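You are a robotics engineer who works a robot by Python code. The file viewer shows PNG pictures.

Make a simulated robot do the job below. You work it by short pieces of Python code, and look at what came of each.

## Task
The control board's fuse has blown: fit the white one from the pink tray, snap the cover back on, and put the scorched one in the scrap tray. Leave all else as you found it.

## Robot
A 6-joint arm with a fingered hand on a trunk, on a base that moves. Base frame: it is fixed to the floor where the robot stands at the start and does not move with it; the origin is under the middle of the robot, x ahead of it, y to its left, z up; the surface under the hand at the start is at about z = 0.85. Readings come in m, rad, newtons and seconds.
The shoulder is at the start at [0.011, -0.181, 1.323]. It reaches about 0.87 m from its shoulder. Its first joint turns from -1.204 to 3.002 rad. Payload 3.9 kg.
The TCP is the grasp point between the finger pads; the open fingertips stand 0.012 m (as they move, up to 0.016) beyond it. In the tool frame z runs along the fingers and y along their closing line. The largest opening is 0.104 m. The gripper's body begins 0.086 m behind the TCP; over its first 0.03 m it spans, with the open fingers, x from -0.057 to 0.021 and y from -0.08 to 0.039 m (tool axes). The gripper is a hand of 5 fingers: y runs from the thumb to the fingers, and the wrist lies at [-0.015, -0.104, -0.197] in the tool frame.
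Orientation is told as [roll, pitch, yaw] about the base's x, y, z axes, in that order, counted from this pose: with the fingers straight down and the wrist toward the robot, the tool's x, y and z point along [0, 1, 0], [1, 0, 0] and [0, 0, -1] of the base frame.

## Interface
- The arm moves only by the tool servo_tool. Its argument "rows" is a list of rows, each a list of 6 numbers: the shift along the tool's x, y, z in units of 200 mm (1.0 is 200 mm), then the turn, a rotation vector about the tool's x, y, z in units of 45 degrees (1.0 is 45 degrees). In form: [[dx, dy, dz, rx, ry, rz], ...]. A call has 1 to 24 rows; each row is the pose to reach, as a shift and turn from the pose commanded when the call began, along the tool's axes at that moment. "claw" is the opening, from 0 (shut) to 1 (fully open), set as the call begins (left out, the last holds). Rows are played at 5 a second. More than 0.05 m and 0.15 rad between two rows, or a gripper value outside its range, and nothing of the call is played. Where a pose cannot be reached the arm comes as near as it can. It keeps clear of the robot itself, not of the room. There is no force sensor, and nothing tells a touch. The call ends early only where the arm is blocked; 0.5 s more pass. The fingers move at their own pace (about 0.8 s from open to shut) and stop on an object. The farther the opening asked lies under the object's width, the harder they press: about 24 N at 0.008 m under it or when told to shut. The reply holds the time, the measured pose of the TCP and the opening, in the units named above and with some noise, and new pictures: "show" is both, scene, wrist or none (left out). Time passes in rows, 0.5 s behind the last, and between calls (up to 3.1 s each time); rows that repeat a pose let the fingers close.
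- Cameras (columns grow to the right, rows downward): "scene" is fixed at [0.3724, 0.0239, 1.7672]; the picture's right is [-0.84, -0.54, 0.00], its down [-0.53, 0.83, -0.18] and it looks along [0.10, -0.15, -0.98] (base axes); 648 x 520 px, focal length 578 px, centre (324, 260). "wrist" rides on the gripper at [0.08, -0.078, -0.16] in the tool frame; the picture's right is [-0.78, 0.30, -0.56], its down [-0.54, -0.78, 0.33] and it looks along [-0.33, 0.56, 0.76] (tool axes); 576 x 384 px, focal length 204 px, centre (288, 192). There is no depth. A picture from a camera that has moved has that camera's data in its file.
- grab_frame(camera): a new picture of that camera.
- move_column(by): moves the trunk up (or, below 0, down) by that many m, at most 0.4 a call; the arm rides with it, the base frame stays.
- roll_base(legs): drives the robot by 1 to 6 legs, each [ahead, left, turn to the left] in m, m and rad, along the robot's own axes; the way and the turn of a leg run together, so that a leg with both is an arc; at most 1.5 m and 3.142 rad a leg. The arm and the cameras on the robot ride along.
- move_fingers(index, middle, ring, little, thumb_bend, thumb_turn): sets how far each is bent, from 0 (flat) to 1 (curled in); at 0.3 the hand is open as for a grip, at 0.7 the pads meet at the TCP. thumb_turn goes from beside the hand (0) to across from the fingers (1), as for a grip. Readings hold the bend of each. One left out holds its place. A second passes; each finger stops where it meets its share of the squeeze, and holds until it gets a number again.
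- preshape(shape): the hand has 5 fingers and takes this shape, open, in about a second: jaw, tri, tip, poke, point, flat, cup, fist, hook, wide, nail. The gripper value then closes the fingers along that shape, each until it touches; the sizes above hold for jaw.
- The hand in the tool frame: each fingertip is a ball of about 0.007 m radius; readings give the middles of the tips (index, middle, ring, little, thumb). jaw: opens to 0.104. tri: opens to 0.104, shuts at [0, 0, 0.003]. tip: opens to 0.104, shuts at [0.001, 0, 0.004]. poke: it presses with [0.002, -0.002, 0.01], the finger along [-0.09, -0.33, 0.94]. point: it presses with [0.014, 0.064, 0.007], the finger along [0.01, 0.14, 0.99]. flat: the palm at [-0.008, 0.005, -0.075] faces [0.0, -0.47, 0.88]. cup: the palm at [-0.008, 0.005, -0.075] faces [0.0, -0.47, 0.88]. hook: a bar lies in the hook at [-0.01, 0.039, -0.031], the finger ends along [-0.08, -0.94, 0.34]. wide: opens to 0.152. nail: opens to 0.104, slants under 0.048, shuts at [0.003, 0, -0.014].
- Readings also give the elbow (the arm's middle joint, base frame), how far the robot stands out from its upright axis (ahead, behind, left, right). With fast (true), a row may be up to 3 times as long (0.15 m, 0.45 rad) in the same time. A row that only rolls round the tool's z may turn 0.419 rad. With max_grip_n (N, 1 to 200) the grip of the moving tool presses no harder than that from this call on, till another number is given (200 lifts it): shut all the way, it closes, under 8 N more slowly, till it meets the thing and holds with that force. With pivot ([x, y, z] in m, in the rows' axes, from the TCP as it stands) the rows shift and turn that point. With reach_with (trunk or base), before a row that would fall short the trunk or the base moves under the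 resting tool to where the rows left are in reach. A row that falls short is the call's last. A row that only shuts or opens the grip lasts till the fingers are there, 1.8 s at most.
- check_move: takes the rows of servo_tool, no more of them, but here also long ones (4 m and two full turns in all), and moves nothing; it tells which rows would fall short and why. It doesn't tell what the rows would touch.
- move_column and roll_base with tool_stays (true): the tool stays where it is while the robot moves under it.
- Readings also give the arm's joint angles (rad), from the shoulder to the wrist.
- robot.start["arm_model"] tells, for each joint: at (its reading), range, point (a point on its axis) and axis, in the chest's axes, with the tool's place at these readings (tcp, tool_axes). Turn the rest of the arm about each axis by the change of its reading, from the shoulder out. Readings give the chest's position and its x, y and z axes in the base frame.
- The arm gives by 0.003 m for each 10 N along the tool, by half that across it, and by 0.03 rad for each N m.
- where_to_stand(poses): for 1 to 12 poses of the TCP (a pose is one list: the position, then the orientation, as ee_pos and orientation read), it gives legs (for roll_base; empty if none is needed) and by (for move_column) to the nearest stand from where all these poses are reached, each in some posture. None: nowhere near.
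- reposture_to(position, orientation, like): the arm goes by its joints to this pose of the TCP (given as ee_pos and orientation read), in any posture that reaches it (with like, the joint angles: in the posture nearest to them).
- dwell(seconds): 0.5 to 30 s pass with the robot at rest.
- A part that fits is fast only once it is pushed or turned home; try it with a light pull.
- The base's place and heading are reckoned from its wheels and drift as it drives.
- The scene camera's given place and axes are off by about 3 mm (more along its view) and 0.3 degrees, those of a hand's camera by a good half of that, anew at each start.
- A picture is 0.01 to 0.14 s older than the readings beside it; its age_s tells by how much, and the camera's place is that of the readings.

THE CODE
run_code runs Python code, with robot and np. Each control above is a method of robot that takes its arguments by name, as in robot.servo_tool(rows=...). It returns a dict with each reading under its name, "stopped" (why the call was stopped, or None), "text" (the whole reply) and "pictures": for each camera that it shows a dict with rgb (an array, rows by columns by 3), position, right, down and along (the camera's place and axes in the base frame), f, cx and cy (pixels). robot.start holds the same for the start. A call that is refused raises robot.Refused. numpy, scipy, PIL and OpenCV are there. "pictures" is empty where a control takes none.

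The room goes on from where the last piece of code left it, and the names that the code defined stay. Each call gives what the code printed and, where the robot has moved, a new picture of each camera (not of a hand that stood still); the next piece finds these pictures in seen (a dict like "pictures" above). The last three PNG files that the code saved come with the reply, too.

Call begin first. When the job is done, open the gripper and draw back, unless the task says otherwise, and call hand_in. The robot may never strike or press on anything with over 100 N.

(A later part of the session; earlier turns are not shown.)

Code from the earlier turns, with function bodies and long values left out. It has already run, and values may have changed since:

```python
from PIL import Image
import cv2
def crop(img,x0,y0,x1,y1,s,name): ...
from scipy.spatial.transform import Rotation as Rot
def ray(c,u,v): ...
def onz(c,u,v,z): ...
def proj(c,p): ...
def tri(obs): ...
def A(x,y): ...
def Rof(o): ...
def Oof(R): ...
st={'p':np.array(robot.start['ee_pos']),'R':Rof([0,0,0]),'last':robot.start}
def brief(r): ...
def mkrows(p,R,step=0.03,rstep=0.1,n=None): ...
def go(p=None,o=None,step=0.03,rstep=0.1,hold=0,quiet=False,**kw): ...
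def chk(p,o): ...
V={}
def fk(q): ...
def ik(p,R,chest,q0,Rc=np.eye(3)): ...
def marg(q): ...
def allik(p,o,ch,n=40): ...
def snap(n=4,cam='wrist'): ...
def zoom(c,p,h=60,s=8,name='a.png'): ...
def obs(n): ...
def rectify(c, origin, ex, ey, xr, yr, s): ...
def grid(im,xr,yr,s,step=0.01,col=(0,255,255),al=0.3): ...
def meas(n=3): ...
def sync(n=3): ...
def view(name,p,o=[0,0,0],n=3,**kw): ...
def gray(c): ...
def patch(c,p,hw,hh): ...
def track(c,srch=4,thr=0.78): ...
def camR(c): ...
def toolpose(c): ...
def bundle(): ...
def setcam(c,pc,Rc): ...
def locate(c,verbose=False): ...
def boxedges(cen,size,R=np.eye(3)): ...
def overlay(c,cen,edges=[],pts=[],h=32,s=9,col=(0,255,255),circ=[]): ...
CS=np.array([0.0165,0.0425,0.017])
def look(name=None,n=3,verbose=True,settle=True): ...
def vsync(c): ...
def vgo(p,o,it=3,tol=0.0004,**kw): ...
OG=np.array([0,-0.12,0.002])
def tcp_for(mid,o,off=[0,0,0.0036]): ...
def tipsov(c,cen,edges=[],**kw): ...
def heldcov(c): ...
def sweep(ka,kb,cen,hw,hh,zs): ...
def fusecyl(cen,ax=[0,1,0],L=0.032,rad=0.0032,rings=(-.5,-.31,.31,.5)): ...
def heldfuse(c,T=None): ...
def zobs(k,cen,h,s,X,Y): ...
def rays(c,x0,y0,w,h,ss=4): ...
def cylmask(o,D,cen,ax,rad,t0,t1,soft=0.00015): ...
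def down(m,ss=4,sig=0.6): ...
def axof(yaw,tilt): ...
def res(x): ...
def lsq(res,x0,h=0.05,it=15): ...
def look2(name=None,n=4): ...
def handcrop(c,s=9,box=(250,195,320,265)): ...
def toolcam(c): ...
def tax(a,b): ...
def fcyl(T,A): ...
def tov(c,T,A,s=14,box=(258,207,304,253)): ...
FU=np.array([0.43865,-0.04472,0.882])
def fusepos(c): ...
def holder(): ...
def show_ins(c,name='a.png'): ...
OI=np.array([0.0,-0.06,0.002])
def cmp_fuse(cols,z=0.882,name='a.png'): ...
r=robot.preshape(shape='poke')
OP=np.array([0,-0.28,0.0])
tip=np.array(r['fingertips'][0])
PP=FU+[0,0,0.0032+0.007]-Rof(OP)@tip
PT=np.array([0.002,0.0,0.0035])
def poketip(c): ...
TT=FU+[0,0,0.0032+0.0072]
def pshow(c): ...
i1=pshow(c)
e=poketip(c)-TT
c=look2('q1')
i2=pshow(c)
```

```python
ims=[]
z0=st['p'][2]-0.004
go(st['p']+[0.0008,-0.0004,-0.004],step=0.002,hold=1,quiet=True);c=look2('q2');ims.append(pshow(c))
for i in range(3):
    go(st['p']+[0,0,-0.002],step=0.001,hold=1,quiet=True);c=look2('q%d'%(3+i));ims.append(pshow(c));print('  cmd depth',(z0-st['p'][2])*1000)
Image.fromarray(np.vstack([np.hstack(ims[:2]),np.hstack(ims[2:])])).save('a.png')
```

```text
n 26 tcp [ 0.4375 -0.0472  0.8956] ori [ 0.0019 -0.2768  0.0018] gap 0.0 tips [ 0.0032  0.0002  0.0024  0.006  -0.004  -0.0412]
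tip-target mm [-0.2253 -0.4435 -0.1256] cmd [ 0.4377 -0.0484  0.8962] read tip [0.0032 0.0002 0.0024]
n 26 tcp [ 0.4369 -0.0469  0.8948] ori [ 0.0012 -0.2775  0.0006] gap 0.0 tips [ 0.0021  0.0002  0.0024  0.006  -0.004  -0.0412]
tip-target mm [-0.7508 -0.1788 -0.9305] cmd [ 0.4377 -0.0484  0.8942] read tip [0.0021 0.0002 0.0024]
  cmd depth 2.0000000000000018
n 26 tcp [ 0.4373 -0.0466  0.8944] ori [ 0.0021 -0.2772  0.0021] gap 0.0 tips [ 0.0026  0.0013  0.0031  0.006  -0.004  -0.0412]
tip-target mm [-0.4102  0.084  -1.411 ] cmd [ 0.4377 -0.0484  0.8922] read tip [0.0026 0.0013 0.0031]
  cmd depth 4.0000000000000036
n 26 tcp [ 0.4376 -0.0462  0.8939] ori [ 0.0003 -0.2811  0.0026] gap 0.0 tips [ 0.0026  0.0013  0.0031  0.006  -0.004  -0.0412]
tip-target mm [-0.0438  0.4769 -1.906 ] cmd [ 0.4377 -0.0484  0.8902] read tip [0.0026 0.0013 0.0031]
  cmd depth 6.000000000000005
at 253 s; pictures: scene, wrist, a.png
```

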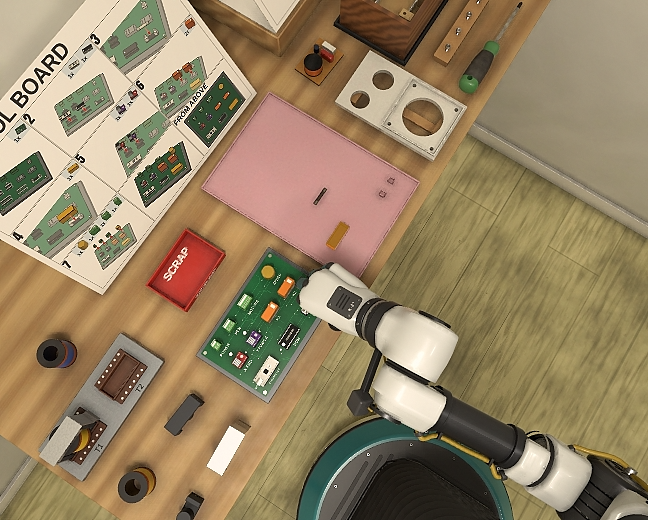

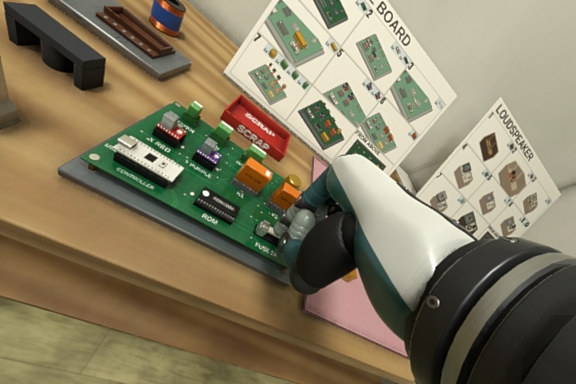

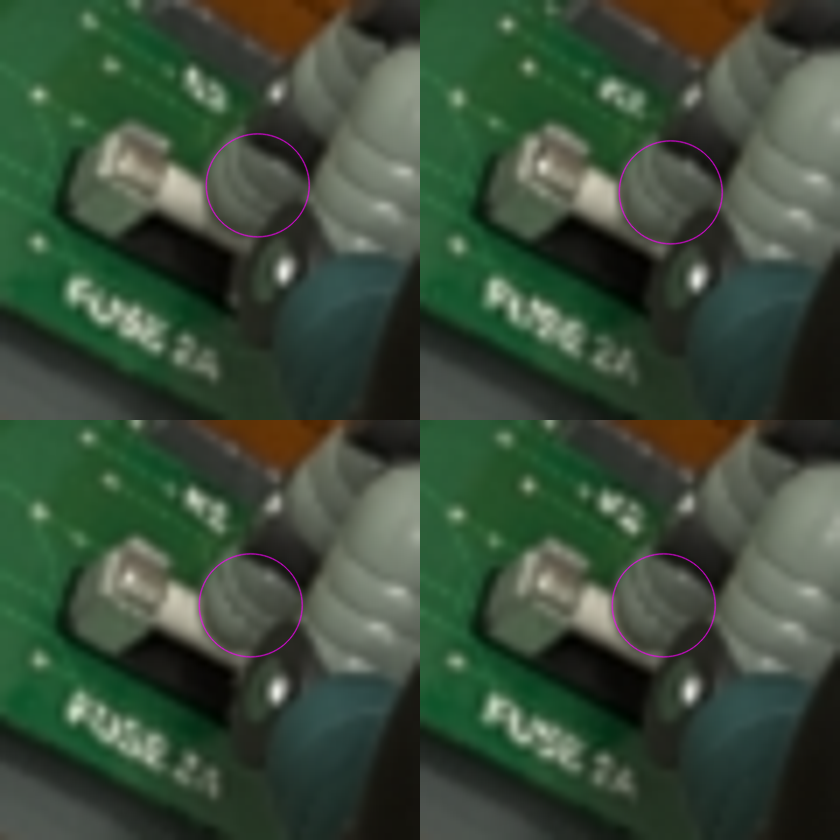

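```python
go(st['p']+[0,0,-0.002],step=0.001,hold=2,quiet=True);c=look2('q6');pshow(c)
go(st['p']+[0,0,0.012],step=0.003,hold=0,quiet=True)
go(st['p']+[0,0,0.03],step=0.01,hold=0);c=look2();vsync(c)
go(V['f1']['tp'],Oof(V['f1']['tR']),hold=1);c=look2('j4',n=6);vsync(c)
go([0.45,-0.16,0.895],[0,-0.12,0],hold=1);c=look2('j5',n=6);vsync(c)
go(V['f2']['tp'],Oof(V['f2']['tR']),hold=1);c=look2('j6',n=6);vsync(c)
cmp_fuse([['f1','p1','f2'],['j4','j5','j6']])
```

```text
n 26 tcp [ 0.4378 -0.0465  0.8936] ori [ 0.0007 -0.2843  0.0028] gap 0.0 tips [ 0.0026  0.0013  0.0031  0.006  -0.004  -0.0412]
tip-target mm [ 0.0974  0.2555 -2.1636] cmd [ 0.4377 -0.0484  0.8882] read tip [0.0026 0.0013 0.0031]
t 256.2 pos [ 0.4375 -0.0473  0.9298] ori [ 0.001 -0.276  0.   ] gap 0.0 stopped None | cmd [ 0.4377 -0.0484  0.9302] [ 0.   -0.28  0.  ]
n 30 tcp [ 0.4381 -0.047   0.9287] ori [ 0.0017 -0.2758  0.0014] gap 0.0 tips [ 0.0026  0.0013  0.0031  0.006  -0.004  -0.0412]
t 258.2 pos [ 0.5156 -0.1255  0.9217] ori [-0.001 -0.008  0.001] gap 0.0 stopped None | cmd [ 0.5175 -0.1242  0.9193] [-0.0037 -0.0038  0.002 ]
n 22 tcp [ 0.517  -0.1245  0.9211] ori [-0.0005 -0.0066 -0.0002] gap 0.0 tips [ 0.0026  0.0013  0.0031  0.006  -0.004  -0.0412]
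t 259.9 pos [ 0.4497 -0.1605  0.8936] ori [-0.004 -0.118  0.   ] gap 0.0 stopped None | cmd [ 0.45  -0.16   0.895] [ 0.   -0.12  0.  ]
n 19 tcp [ 0.4502 -0.1602  0.8931] ori [-0.0007 -0.1178 -0.0007] gap 0.0 tips [ 0.0026  0.0013  0.0031  0.006  -0.004  -0.0412]
t 261.4 pos [ 0.3965 -0.1253  0.9212] ori [-0.005 -0.01  -0.002] gap 0.0 stopped None | cmd [ 0.3991 -0.1255  0.921 ] [ 0.0017 -0.0019  0.0005]
n 31 tcp [ 0.398  -0.1248  0.9214] ori [-0.0039 -0.0077 -0.0018] gap 0.0 tips [ 0.0026  0.0013  0.0031  0.006  -0.004  -0.0412]
at 262 s; pictures: scene, wrist, a.png
```

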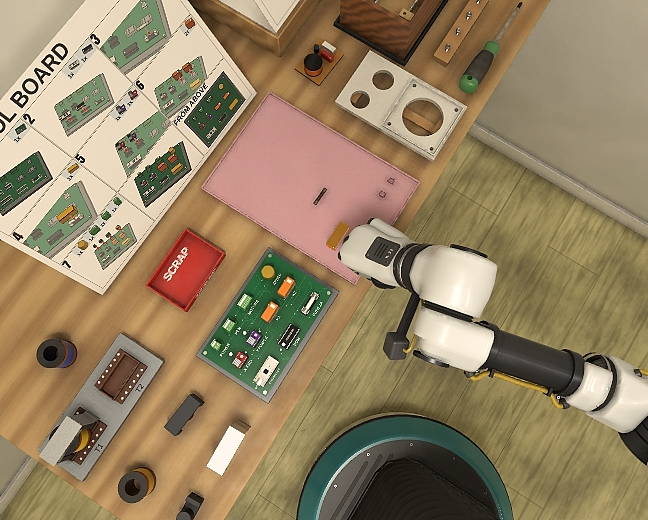

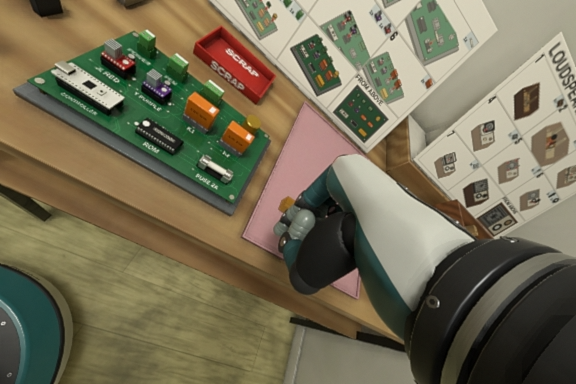

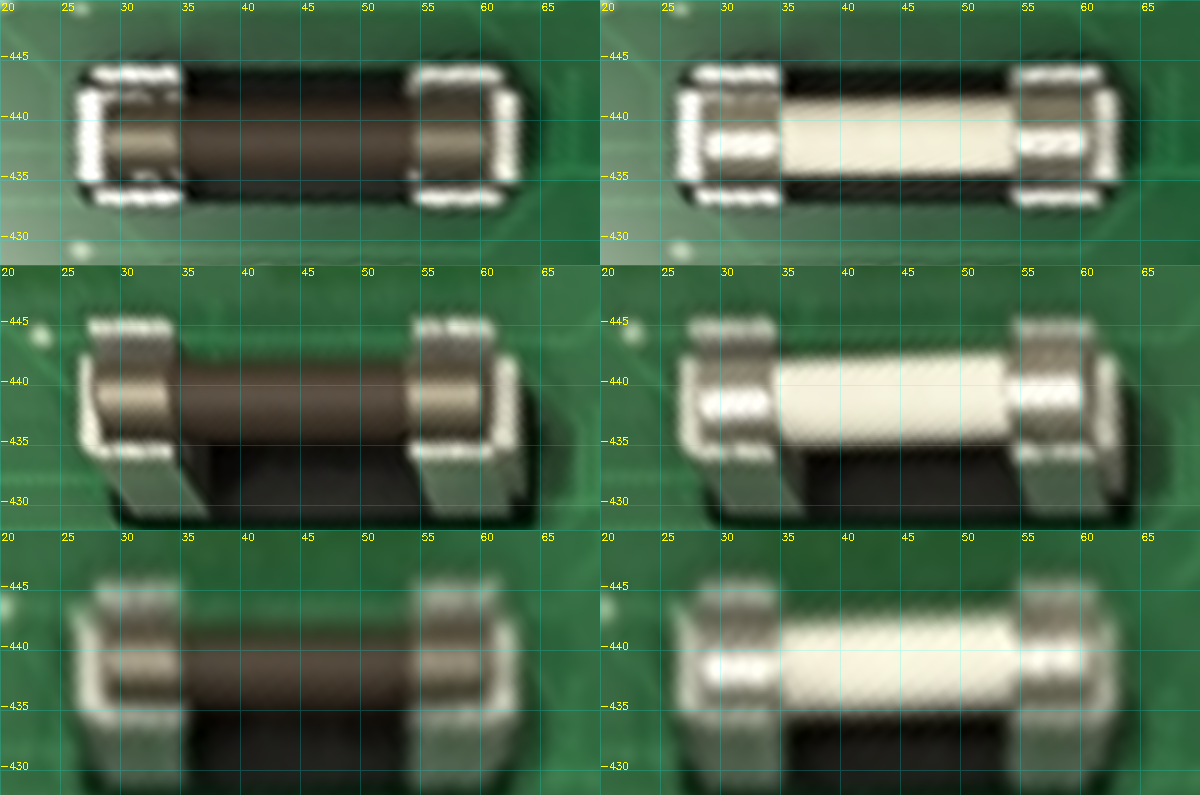

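```python
def capprof(k,ys,z=0.882):
    out=[]
    for y in ys:
        im=rectify(V[k],[0,0,z],[0,-1,0],[-1,0,0],(-y-0.0015,-y+0.0015),(-0.4465,-0.4305),20000).astype(float)
        out.append(im.mean(1))
    return out
def edges(k,y,z=0.882,white=True):
    pr=capprof(k,[y],z)[0];xs=0.4465-(np.arange(len(pr))+.5)/20000
    g=cv2.GaussianBlur(pr[:,0].reshape(-1,1),(1,0),sigmaX=0,sigmaY=3).ravel();d=np.gradient(g)
    return xs[d.argmax()]*1000,xs[d.argmin()]*1000
def height(kt,ko,y):
    xt=np.mean(edges(kt,y));xo=np.mean(edges(ko,y))
    st_=(xt/1000-V[kt]['position'][0])/(V[kt]['position'][2]-0.882);so=(xo/1000-V[ko]['position'][0])/(V[ko]['position'][2]-0.882)
    dz=(xo-xt)/(so-st_);return round(xt-st_*dz,2),round(882+dz,2)
for kt,kos in [('f1',['p1','f2','g4']),('j1',['j2','j3']),('j4',['j5','j6'])]:
    for ko in kos: print(kt,ko,[height(kt,ko,y) for y in(-0.038,-0.0447,-0.0515)])
def hl(k,y):
    pr=capprof(k,[y])[0].mean(1);xs=0.4465-(np.arange(len(pr))+.5)/20000;m=(xs>0.4365)&(xs<0.4415);w=np.maximum(pr-(pr[m].max()+pr[m].min())/2,0)*m;return round((w*xs).sum()/w.sum()*1000,2)
for k in ['f1','j1','j4','p1','j2','j5','f2','j3','j6']: print(k,hl(k,-0.0312),hl(k,-0.0572))
```

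```text
f1 p1 [(np.float64(438.65), np.float64(881.18)), (np.float64(438.6), np.float64(881.36)), (np.float64(438.6), np.float64(881.41))]
f1 f2 [(np.float64(438.65), np.float64(880.94)), (np.float64(438.6), np.float64(881.28)), (np.float64(438.6), np.float64(881.03))]
f1 g4 [(np.float64(438.65), np.float64(879.92)), (np.float64(438.6), np.float64(873.07)), (np.float64(438.6), np.float64(873.07))]
j1 j2 [(np.float64(438.55), np.float64(882.09)), (np.float64(438.63), np.float64(882.38)), (np.float64(438.68), np.float64(882.75))]
j1 j3 [(np.float64(438.55), np.float64(882.08)), (np.float64(438.63), np.float64(882.29)), (np.float64(438.68), np.float64(882.71))]
j4 j5 [(np.float64(438.52), np.float64(882.1)), (np.float64(438.62), np.float64(882.38)), (np.float64(438.67), np.float64(882.71))]
j4 j6 [(np.float64(438.52), np.float64(882.0)), (np.float64(438.62), np.float64(882.25)), (np.float64(438.67), np.float64(882.58))]
f1 438.23 438.19
j1 437.97 438.18
j4 437.98 438.17
p1 439.19 439.17
j2 438.54 439.42
j5 438.52 439.42
f2 439.17 439.11
j3 438.48 439.49
j6 438.5 439.42
at 262 s; pictures: none, as the robot has not moved
```

```python
go([0.43,-0.07,0.93],OI,hold=0)
robot.preshape(shape='tip')
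PF=tcp_for(FU+[0,0,0.0008],OI,[0.0011,-0.0005,0.0035])
go(PF+[0,-0.004,0.03],OI,hold=3,claw=0.135,step=0.015);c=look2();e=c['tp']-PF
go(st['p']+[-e[0],-e[1]-0.001,0.012-e[2]],step=0.005,hold=1);c=look2();e=c['tp']-PF
go(st['p']-e,step=0.003,hold=1);c=look2('t0');print('err',(c['tp']-PF)*1000)
Image.fromarray(handcrop(c,11,(252,201,310,259))).save('a.png')
```

```text
t 263.1 pos [ 0.4314 -0.0704  0.93  ] ori [ 0.004 -0.052 -0.002] gap 0.0 stopped None | cmd [ 0.43 -0.07  0.93] [ 0.    -0.06   0.002]
t 265.8 pos [ 0.4404 -0.0506  0.9159] ori [ 0.004 -0.052 -0.002] gap 0.0187 stopped None | cmd [ 0.4389 -0.0498  0.9163] [ 0.    -0.06   0.002]
n 31 tcp [ 0.4402 -0.0505  0.9169] ori [ 0.0022 -0.0528 -0.0019] gap 0.0178 tips [ 0.001   0.0129  0.0044  0.0001 -0.0171  0.0036]
t 267.7 pos [ 0.4376 -0.0471  0.8975] ori [ 0.004 -0.052 -0.002] gap 0.0162 stopped None | cmd [ 0.4377 -0.0461  0.8978] [ 0.    -0.06   0.002]
n 28 tcp [ 0.4383 -0.0469  0.8985] ori [ 0.0021 -0.0526 -0.0022] gap 0.0162 tips [ 0.0007  0.0129  0.0032 -0.0001 -0.0148  0.0032]
t 269.5 pos [ 0.4394 -0.0451  0.887 ] ori [ 0.004 -0.052 -0.002] gap 0.0162 stopped None | cmd [ 0.4383 -0.0451  0.8856] [ 0.    -0.06   0.002]
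n 27 tcp [ 0.4394 -0.0452  0.8865] ori [ 0.0035 -0.0522 -0.0013] gap 0.0162 tips [ 0.0007  0.0129  0.0032 -0.0001 -0.0148  0.0032]
err [0.4974 0.6383 0.1836]
at 270 s; pictures: scene, wrist, a.png
```

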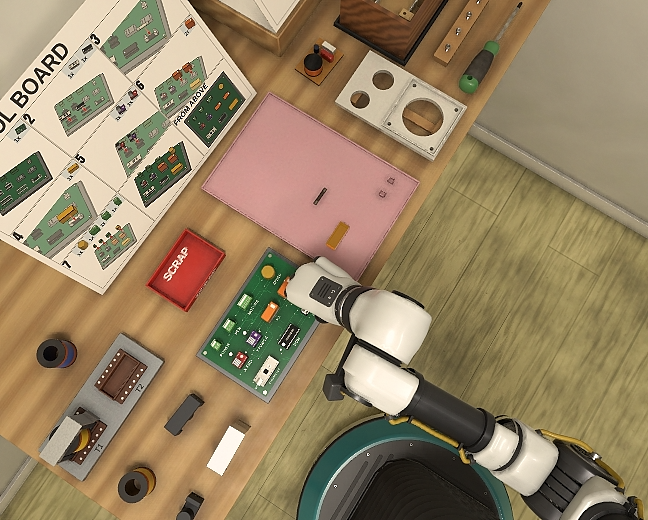

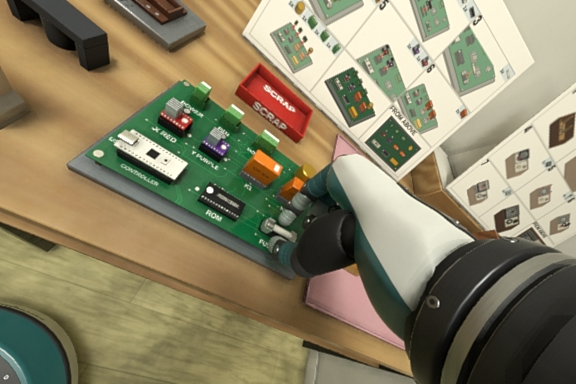

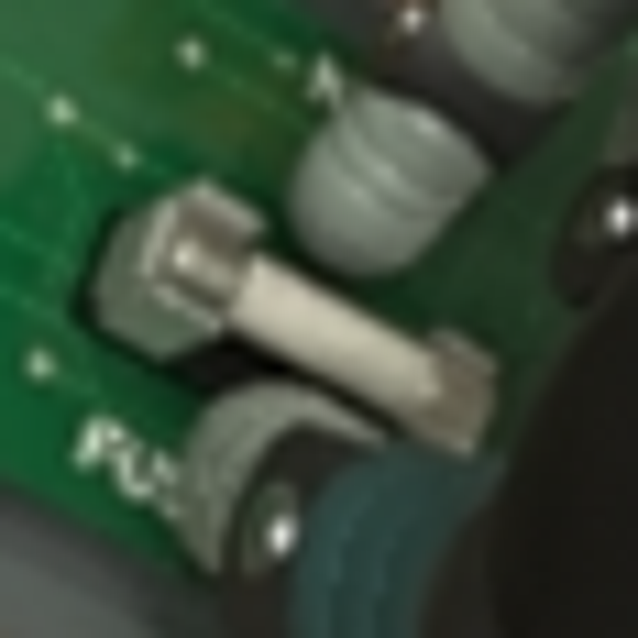

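```python
def rect_f(c): 
    xr=(0.020,0.070);yr=(-0.452,-0.426);return grid(rectify(c,[0,0,0.882],[0,-1,0],[-1,0,0],xr,yr,12000),xr,yr,12000,step=0.005,al=.2)
ims=[rect_f(V['t0'])]
go(hold=10,claw=0.0,max_grip_n=1.5,quiet=True);c=look2('t1');ims.append(rect_f(c))
for i in range(2):
    go(st['p']+[0,0,0.002],step=0.0007,hold=1,quiet=True);c=look2('t%d'%(2+i));ims.append(rect_f(c))
Image.fromarray(np.vstack([np.hstack(ims[:2]),np.hstack(ims[2:])])).save('a.png')
```

```text
n 27 tcp [ 0.4393 -0.0451  0.8865] ori [ 0.0035 -0.0522 -0.0014] gap 0.0024 tips [ 0.0007  0.0077  0.0037  0.0002 -0.0102  0.0032]
n 26 tcp [ 0.4393 -0.0451  0.8883] ori [ 0.003  -0.0525 -0.0014] gap 0.0027 tips [ 0.0007  0.0077  0.0037  0.0002 -0.0102  0.0032]
n 28 tcp [ 0.4393 -0.045   0.8907] ori [ 0.003  -0.0521 -0.0015] gap 0.0027 tips [ 0.0007  0.0077  0.0037  0.0002 -0.0102  0.0032]
at 277 s; pictures: scene, wrist, a.png
```

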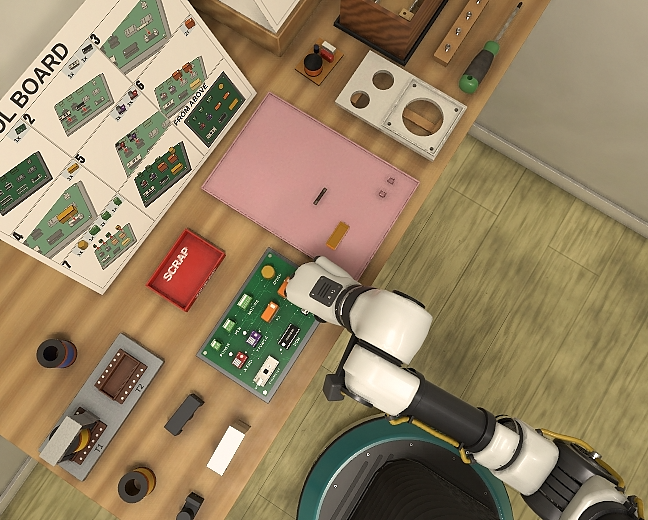

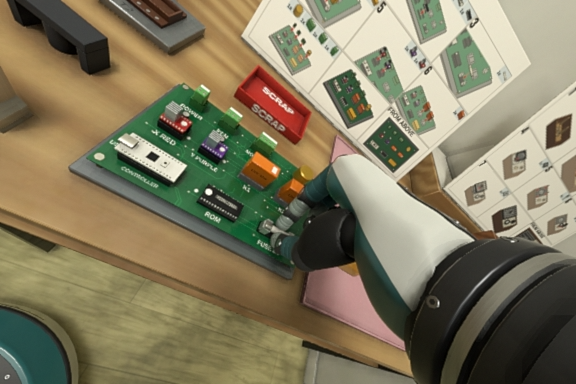

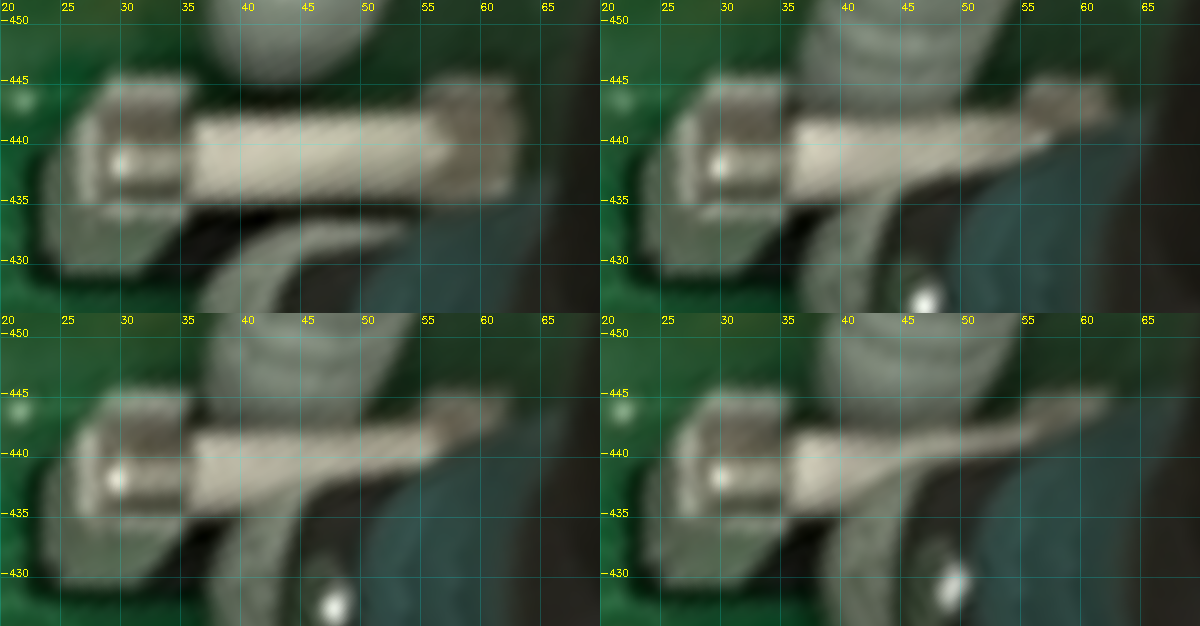

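```python
go(hold=3,claw=0.15,quiet=True)
go(st['p']+[0,0,0.035],step=0.007,hold=0,quiet=True);c=look2('u0');vsync(c)
go([0.44,-0.20,0.92],OG,hold=1,claw=0.23);c=look2('u1',n=5);vsync(c)
def amber(im):
    im=im.astype(float);return np.clip(((im[...,1]-im[...,2])/(im[...,0]+1)-0.04)/(0.50-0.04),0,1)
def boxmask(c,cen,R,x0,y0,w,h,size=CS,ss=4):
    cs=np.array([[x,y,z] for x in(-.5,.5) for y in(-.5,.5) for z in(-.5,.5)])*size@R.T+cen
    uv=np.array([proj(c,p) for p in cs])-[x0,y0]
    from scipy.spatial import ConvexHull
    H=ConvexHull(uv).equations
    U,Vv=np.meshgrid(np.arange(w)+.5,np.arange(h)+.5)
    d=np.max(H[:,0,None,None]*U+H[:,1,None,None]*Vv+H[:,2,None,None],0)
    return 1/(1+np.exp(np.clip(d/0.45,-30,30)))
ks=['o6','o9','e3','e4','u1','m6'];C2=np.array([0.461,-0.161,0.8615]);Dd={}
for k in ks:
    u,v=proj(V[k],C2);x0=int(u-42);y0=int(v-36);Dd[k]=(x0,y0,amber(V[k]['rgb'][y0:y0+72,x0:x0+84]))
def res(x):
    out=[]
    for i,k in enumerate(ks):
        cc=dict(V[k]);cc['position']=V[k]['position']+x[4+3*i:7+3*i]/1000
        out.append((boxmask(cc,x[:3]/1000,Rot.from_euler('z',x[3]/100).as_matrix(),*Dd[k][:2],84,72)-Dd[k][2]).ravel()/0.3)
    out.append(x[4:]/0.4);out.append([(x[2]-861.5)/0.3])
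    return np.concatenate(out)
x,r_,H=lsq(res,np.r_[C2*1000,0,np.zeros(3*len(ks))]);print(x)
C2=x[:3]/1000;Y2=x[3]/100;R2=Rot.from_euler('z',Y2).as_matrix()
ims=[overlay(V[k],C2,boxedges(C2,CS,R2),h=35,s=6) for k in ks]
Image.fromarray(np.vstack([np.hstack(ims[:3]),np.hstack(ims[3:])])).save('a.png')
```

```text
n 32 tcp [ 0.4382 -0.0461  0.9252] ori [ 0.003  -0.0521 -0.0014] gap 0.0144 tips [ 0.0002  0.0147  0.003  -0.0005 -0.0165  0.0029]
t 281.9 pos [ 0.4412 -0.1995  0.9205] ori [ 0.005 -0.126  0.006] gap 0.0218 stopped None | cmd [ 0.44 -0.2   0.92] [ 0.    -0.12   0.002]
n 16 tcp [ 0.4408 -0.1996  0.9204] ori [ 0.0037 -0.1252  0.0079] gap 0.0218 tips [ 0.0004  0.0196  0.0031  0.0002 -0.02    0.0027]
[ 463.8364 -162.2345  857.8573   -0.7061    1.704     0.64      1.4895    0.9017    0.7874    1.5656   -0.719     0.0477    0.6111   -0.69
   -0.1518    0.2888   -0.4278    0.5446    0.9069   -0.769    -1.8678    1.6142]
at 282 s; pictures: scene, wrist, a.png
```

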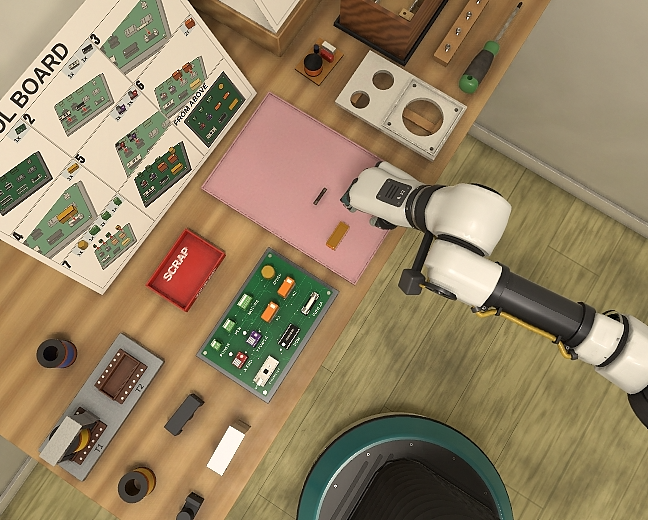

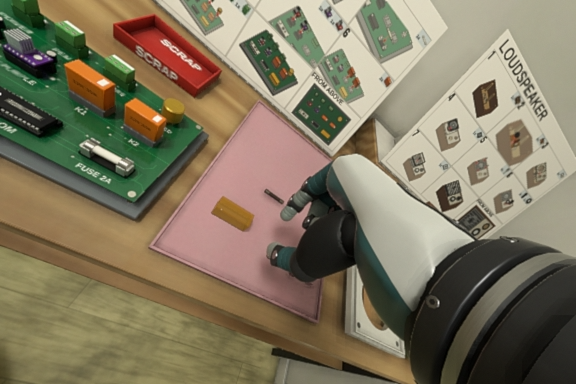

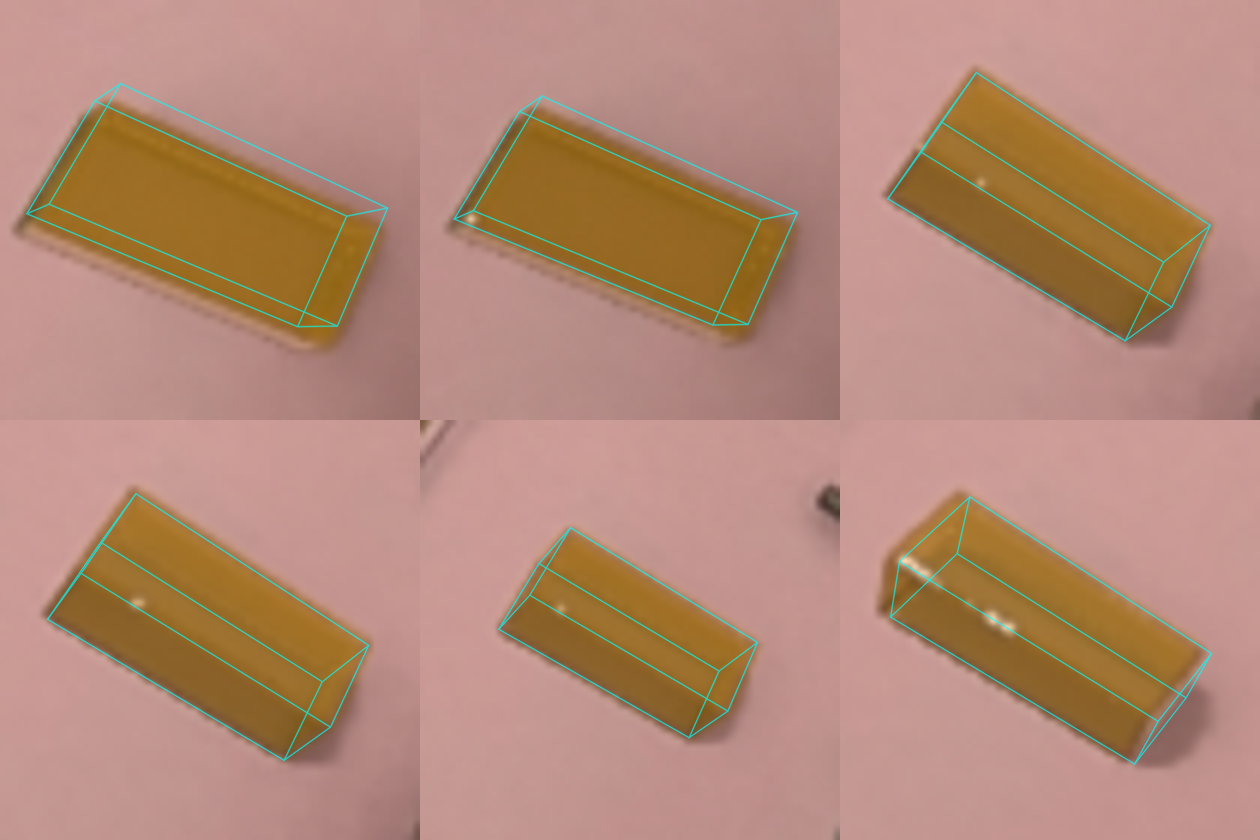

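```python
ks=['e3','e4','u1','f0'];Dd={};C2=np.array([0.461,-0.161,0.8615])
def amber(im):
    im=im.astype(float);return np.clip(((im[...,1]-im[...,2])/(im[...,0]+1)-0.04)/(0.36-0.04),0,1)
ks=['e3','e4','u1']
for k in ks:
    u,v=proj(V[k],C2);x0=int(u-36);y0=int(v-30);Dd[k]=(x0,y0,amber(V[k]['rgb'][y0:y0+60,x0:x0+72]))
def res(x):
    return np.concatenate([(boxmask(V[k],np.r_[x[:2]/1000,0.8615],Rot.from_euler('z',x[2]/100).as_matrix(),*Dd[k][:2],72,60)-Dd[k][2]).ravel() for k in ks])
x,r_,H=lsq(res,np.r_[461,-161,0]);print(x)
C2=np.r_[x[:2]/1000,0.8615];Y2=x[2]/100;R2=Rot.from_euler('z',Y2).as_matrix()
ims=[overlay(V[k],C2,boxedges(C2,CS,R2),h=35,s=6) for k in ['o6','o9','e3','f0','u1','m6']]
Image.fromarray(np.vstack([np.hstack(ims[:3]),np.hstack(ims[3:])])).save('a.png')
```

```text
[ 462.0018 -161.6866   -0.8193]
at 282 s; pictures: a.png
```

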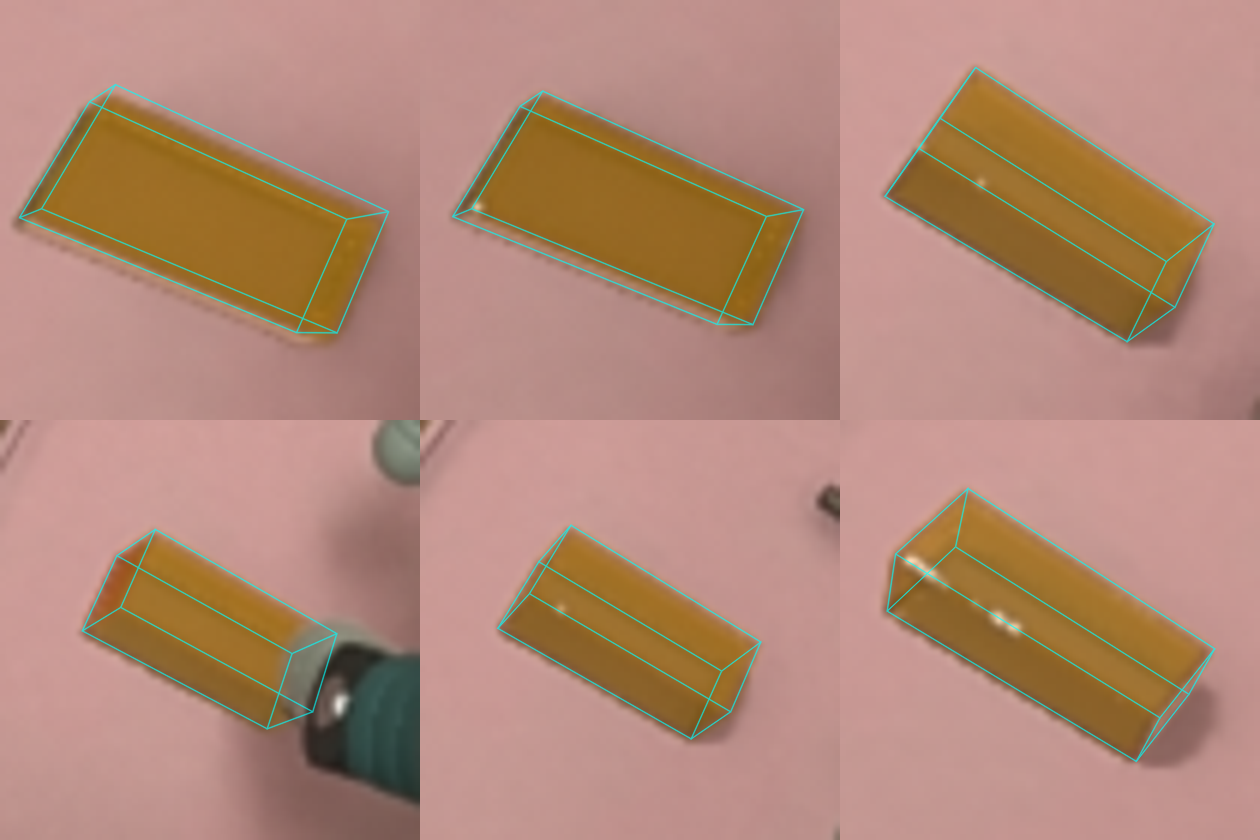

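```python
C2=np.array([0.4617,-0.1617,0.8617]);OG2=np.array([0,-0.11,-0.008])
PC=np.array([0.4615,-0.1627,0.869])
go(PC+[0,-0.004,0.03],OG2,hold=1,step=0.012);c=look2();e=c['tp']-PC
go(st['p']+[-e[0],-e[1]-0.001,0.014-e[2]],step=0.005,hold=1);c=look2();e=c['tp']-PC
go(st['p']-e,step=0.003,hold=1);c=look2('w0',n=6);print('err',(c['tp']-PC)*1000)
Image.fromarray(tipsov(c,C2,boxedges(C2,CS,R2),h=40,s=10)).save('a.png')
```

```text
t 284.3 pos [ 0.4617 -0.1678  0.8999] ori [-0.006 -0.109 -0.011] gap 0.0218 stopped None | cmd [ 0.4615 -0.1667  0.899 ] [ 0.    -0.11  -0.008]
n 17 tcp [ 0.4617 -0.1679  0.8992] ori [-0.0047 -0.1085 -0.0088] gap 0.0218 tips [ 0.0004  0.0196  0.0031  0.0002 -0.02    0.0027]
t 285.8 pos [ 0.4609 -0.1633  0.8838] ori [-0.006 -0.109 -0.011] gap 0.0218 stopped None | cmd [ 0.4613 -0.1625  0.8828] [ 0.    -0.11  -0.008]
n 17 tcp [ 0.4601 -0.1636  0.8834] ori [-0.0045 -0.1081 -0.0087] gap 0.0218 tips [ 0.0004  0.0196  0.0031  0.0002 -0.02    0.0027]
t 287.6 pos [ 0.4637 -0.1616  0.8694] ori [-0.004 -0.109 -0.011] gap 0.0219 stopped None | cmd [ 0.4628 -0.1616  0.8684] [ 0.    -0.11  -0.008]
n 15 tcp [ 0.4628 -0.1622  0.869 ] ori [-0.0048 -0.1081 -0.0091] gap 0.0219 tips [ 0.0004  0.0196  0.0031  0.0002 -0.02    0.0027]
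err [ 1.3337  0.4722 -0.036 ]
at 288 s; pictures: scene, wrist, a.png
```

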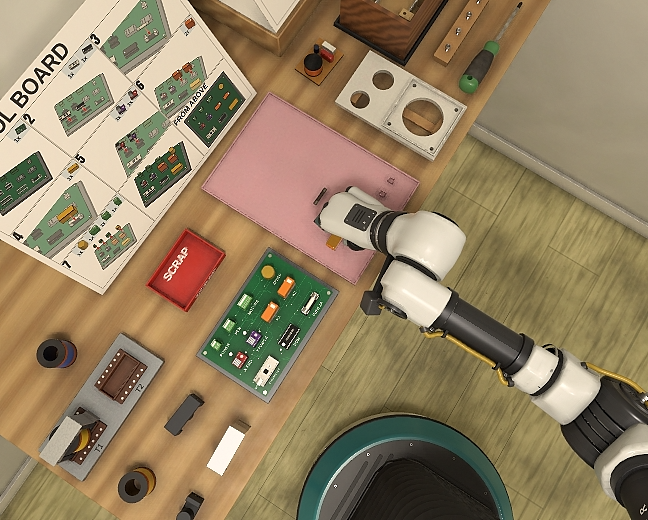

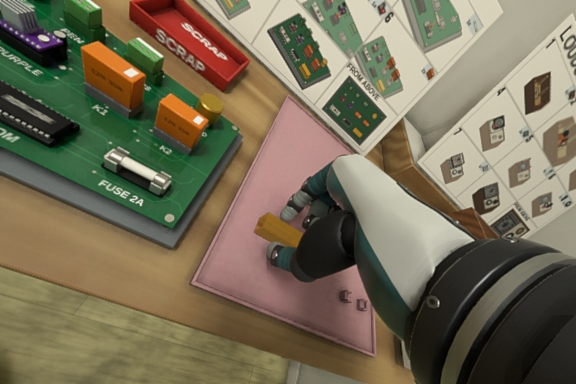

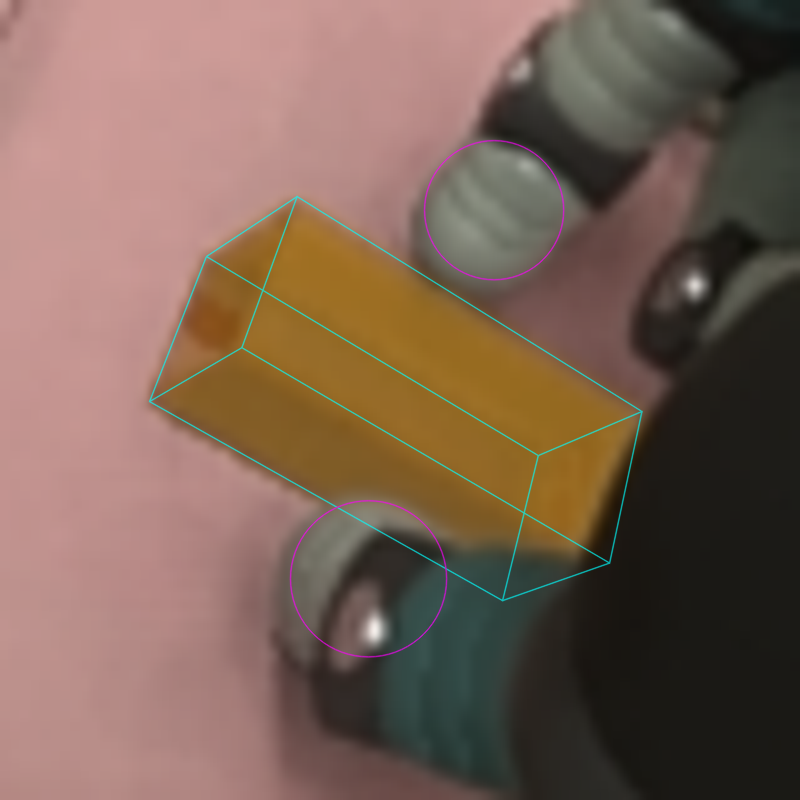

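```python
go(st['p']+[-0.0012,-0.0003,0],hold=1,quiet=True);c=look2('w1',n=6)
COV_T=(c['tR'].T@(C2-c['tp']),c['tR'].T@R2);print(COV_T)
go(hold=6,claw=0.0,max_grip_n=8,quiet=True);c=look2('w2',n=6);p,R=heldcov(c);i1=overlay(c,p,boxedges(p,CS,R),h=32,s=10)
go(st['p']+[0,0,0.012],step=0.003,hold=0,quiet=True)
go(st['p']+[0,0,0.02],step=0.008,hold=1,quiet=True);c=look2('w3',n=6);p,R=heldcov(c);i2=overlay(c,p,boxedges(p,CS,R),h=32,s=10)
Image.fromarray(np.hstack([i1,i2])).save('a.png')
```

```text
n 15 tcp [ 0.4613 -0.1622  0.8688] ori [-0.0057 -0.1087 -0.0088] gap 0.0217 tips [ 0.0004  0.0196  0.0031  0.0002 -0.02    0.0027]
(array([ 0.0005, -0.0004,  0.0071]), array([[ 0.0013,  1.    , -0.0057],
       [ 0.9941, -0.0007,  0.1085],
       [ 0.1085, -0.0058, -0.9941]]))
n 15 tcp [ 0.4613 -0.1621  0.8683] ori [-0.0053 -0.1085 -0.0085] gap 0.0134 tips [ 0.0002  0.0122  0.0041  0.     -0.0141  0.0034]
n 19 tcp [ 0.4613 -0.1617  0.9007] ori [-0.0053 -0.1093 -0.0092] gap 0.0122 tips [ 0.0002  0.0122  0.0041  0.0002 -0.0143  0.0041]
at 295 s; pictures: scene, wrist, a.png
```

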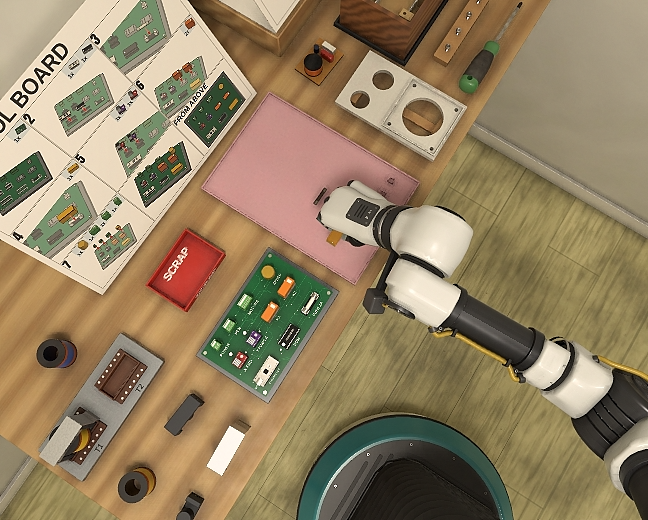

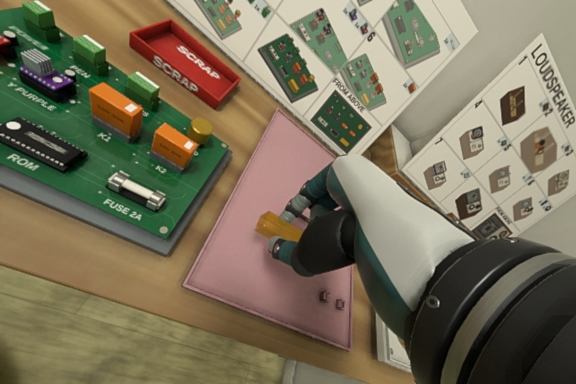

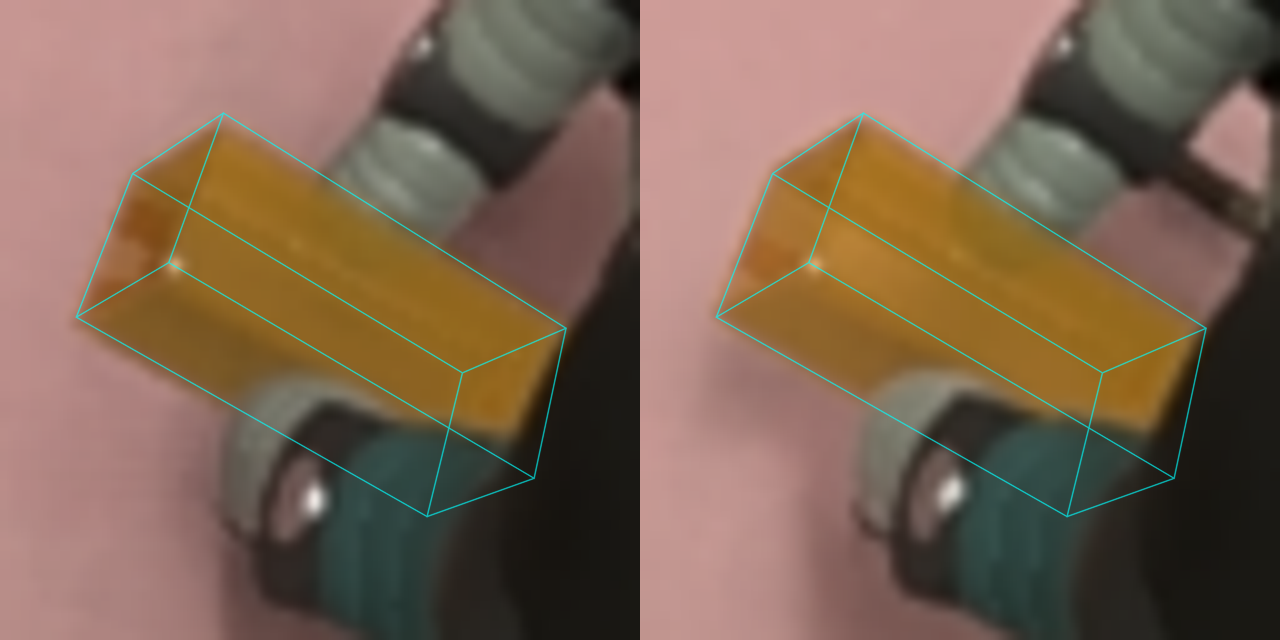

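```python
vsync(V['w3'])
COV=np.array([0.43872,-0.04472,0.8797]);RB=Rot.from_euler('z',0.0017).as_matrix()
RT=RB@COV_T[1].T;PCV=COV-RT@COV_T[0];print(PCV,Oof(RT))
def cshow(c):
    p,R=heldcov(c);print('cover-target mm',(p-COV)*1000,'rot mrad',Rot.from_matrix(R@RB.T).as_rotvec()*1000)
    return p-COV,overlay(c,p,boxedges(p,CS,R),h=32,s=10)
go([0.455,-0.14,0.925],RT,step=0.012,hold=0,quiet=True)
go(PCV+[0,-0.004,0.038],RT,step=0.012,hold=0,quiet=True)
go(PCV+[0,-0.002,0.028],RT,step=0.004,hold=1,quiet=True);c=look2('x0');e,i1=cshow(c)
go(st['p']+[-e[0],-e[1]-0.0003,0.0175-e[2]],step=0.003,hold=1,quiet=True);c=look2('x1');e,i2=cshow(c)
Image.fromarray(np.hstack([i1,i2])).save('a.png')
```

```text
[ 0.4383 -0.0452  0.8868] [-0.0057 -0.1087  0.001 ]
n 30 tcp [ 0.4386 -0.0467  0.9151] ori [-0.0048 -0.11    0.0004] gap 0.0123 tips [ 0.0007  0.0127  0.0038  0.0008 -0.0135  0.0028]
cover-target mm [ 0.2916 -1.481  28.3021] rot mrad [ 0.9542 -1.2502 -0.5623]
n 28 tcp [ 0.4388 -0.0453  0.9036] ori [-0.0037 -0.1086  0.0001] gap 0.0124 tips [ 0.0007  0.0127  0.0038  0.0006 -0.0135  0.0031]
cover-target mm [ 0.458  -0.154  16.7725] rot mrad [ 2.0138  0.0802 -0.7234]
at 301 s; pictures: scene, wrist, a.png
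```

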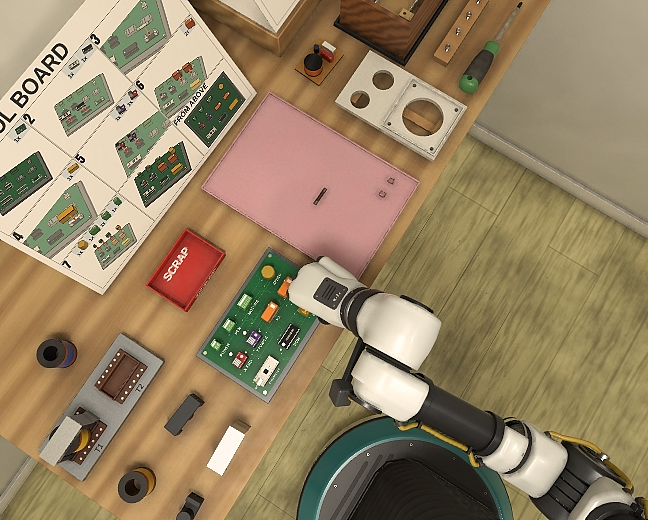

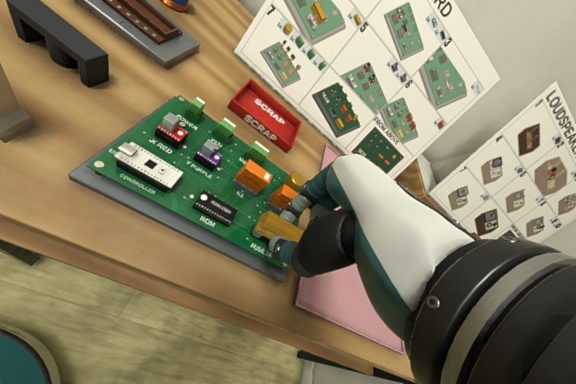

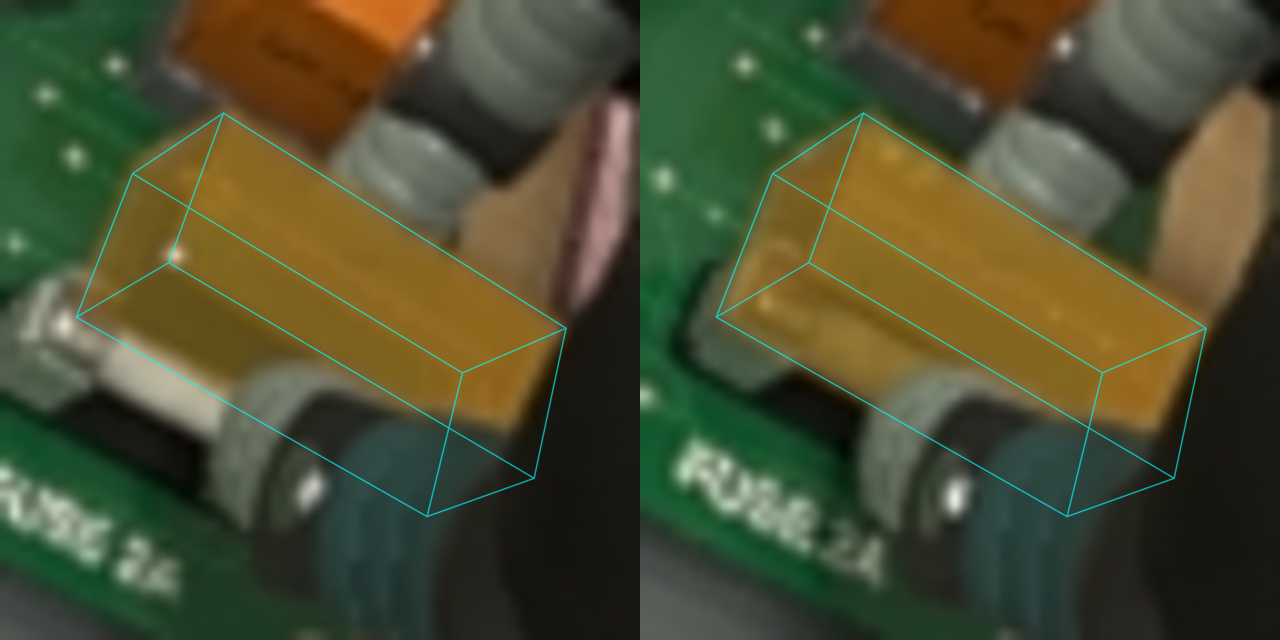

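```python
go(st['p']+[-0.0004,0.0001,0.010-e[2]],step=0.0015,hold=1,quiet=True);c=look2('x2');e,i1=cshow(c)
if abs(e[2]-0.010)<0.0015:
    go(st['p']+[-e[0]*.6,-e[1]*.6,0.004-e[2]],step=0.0015,hold=1,quiet=True);c=look2('x3');e,i2=cshow(c)
else: i2=i1
Image.fromarray(np.hstack([i1,i2])).save('a.png')
```

```text
n 28 tcp [ 0.4382 -0.0456  0.8977] ori [-0.0041 -0.1092  0.001 ] gap 0.0124 tips [ 0.0007  0.0127  0.0038  0.0006 -0.0135  0.0031]
cover-target mm [-0.1669 -0.4267 10.8693] rot mrad [ 1.6317 -0.4996  0.1065]
n 26 tcp [ 0.4385 -0.0462  0.8902] ori [-0.0048 -0.109   0.0006] gap 0.0124 tips [ 0.0007  0.0127  0.0038  0.0006 -0.0135  0.0031]
cover-target mm [ 0.2051 -1.061   3.3927] rot mrad [ 0.9651 -0.2992 -0.3237]
at 305 s; pictures: scene, wrist, a.png
```

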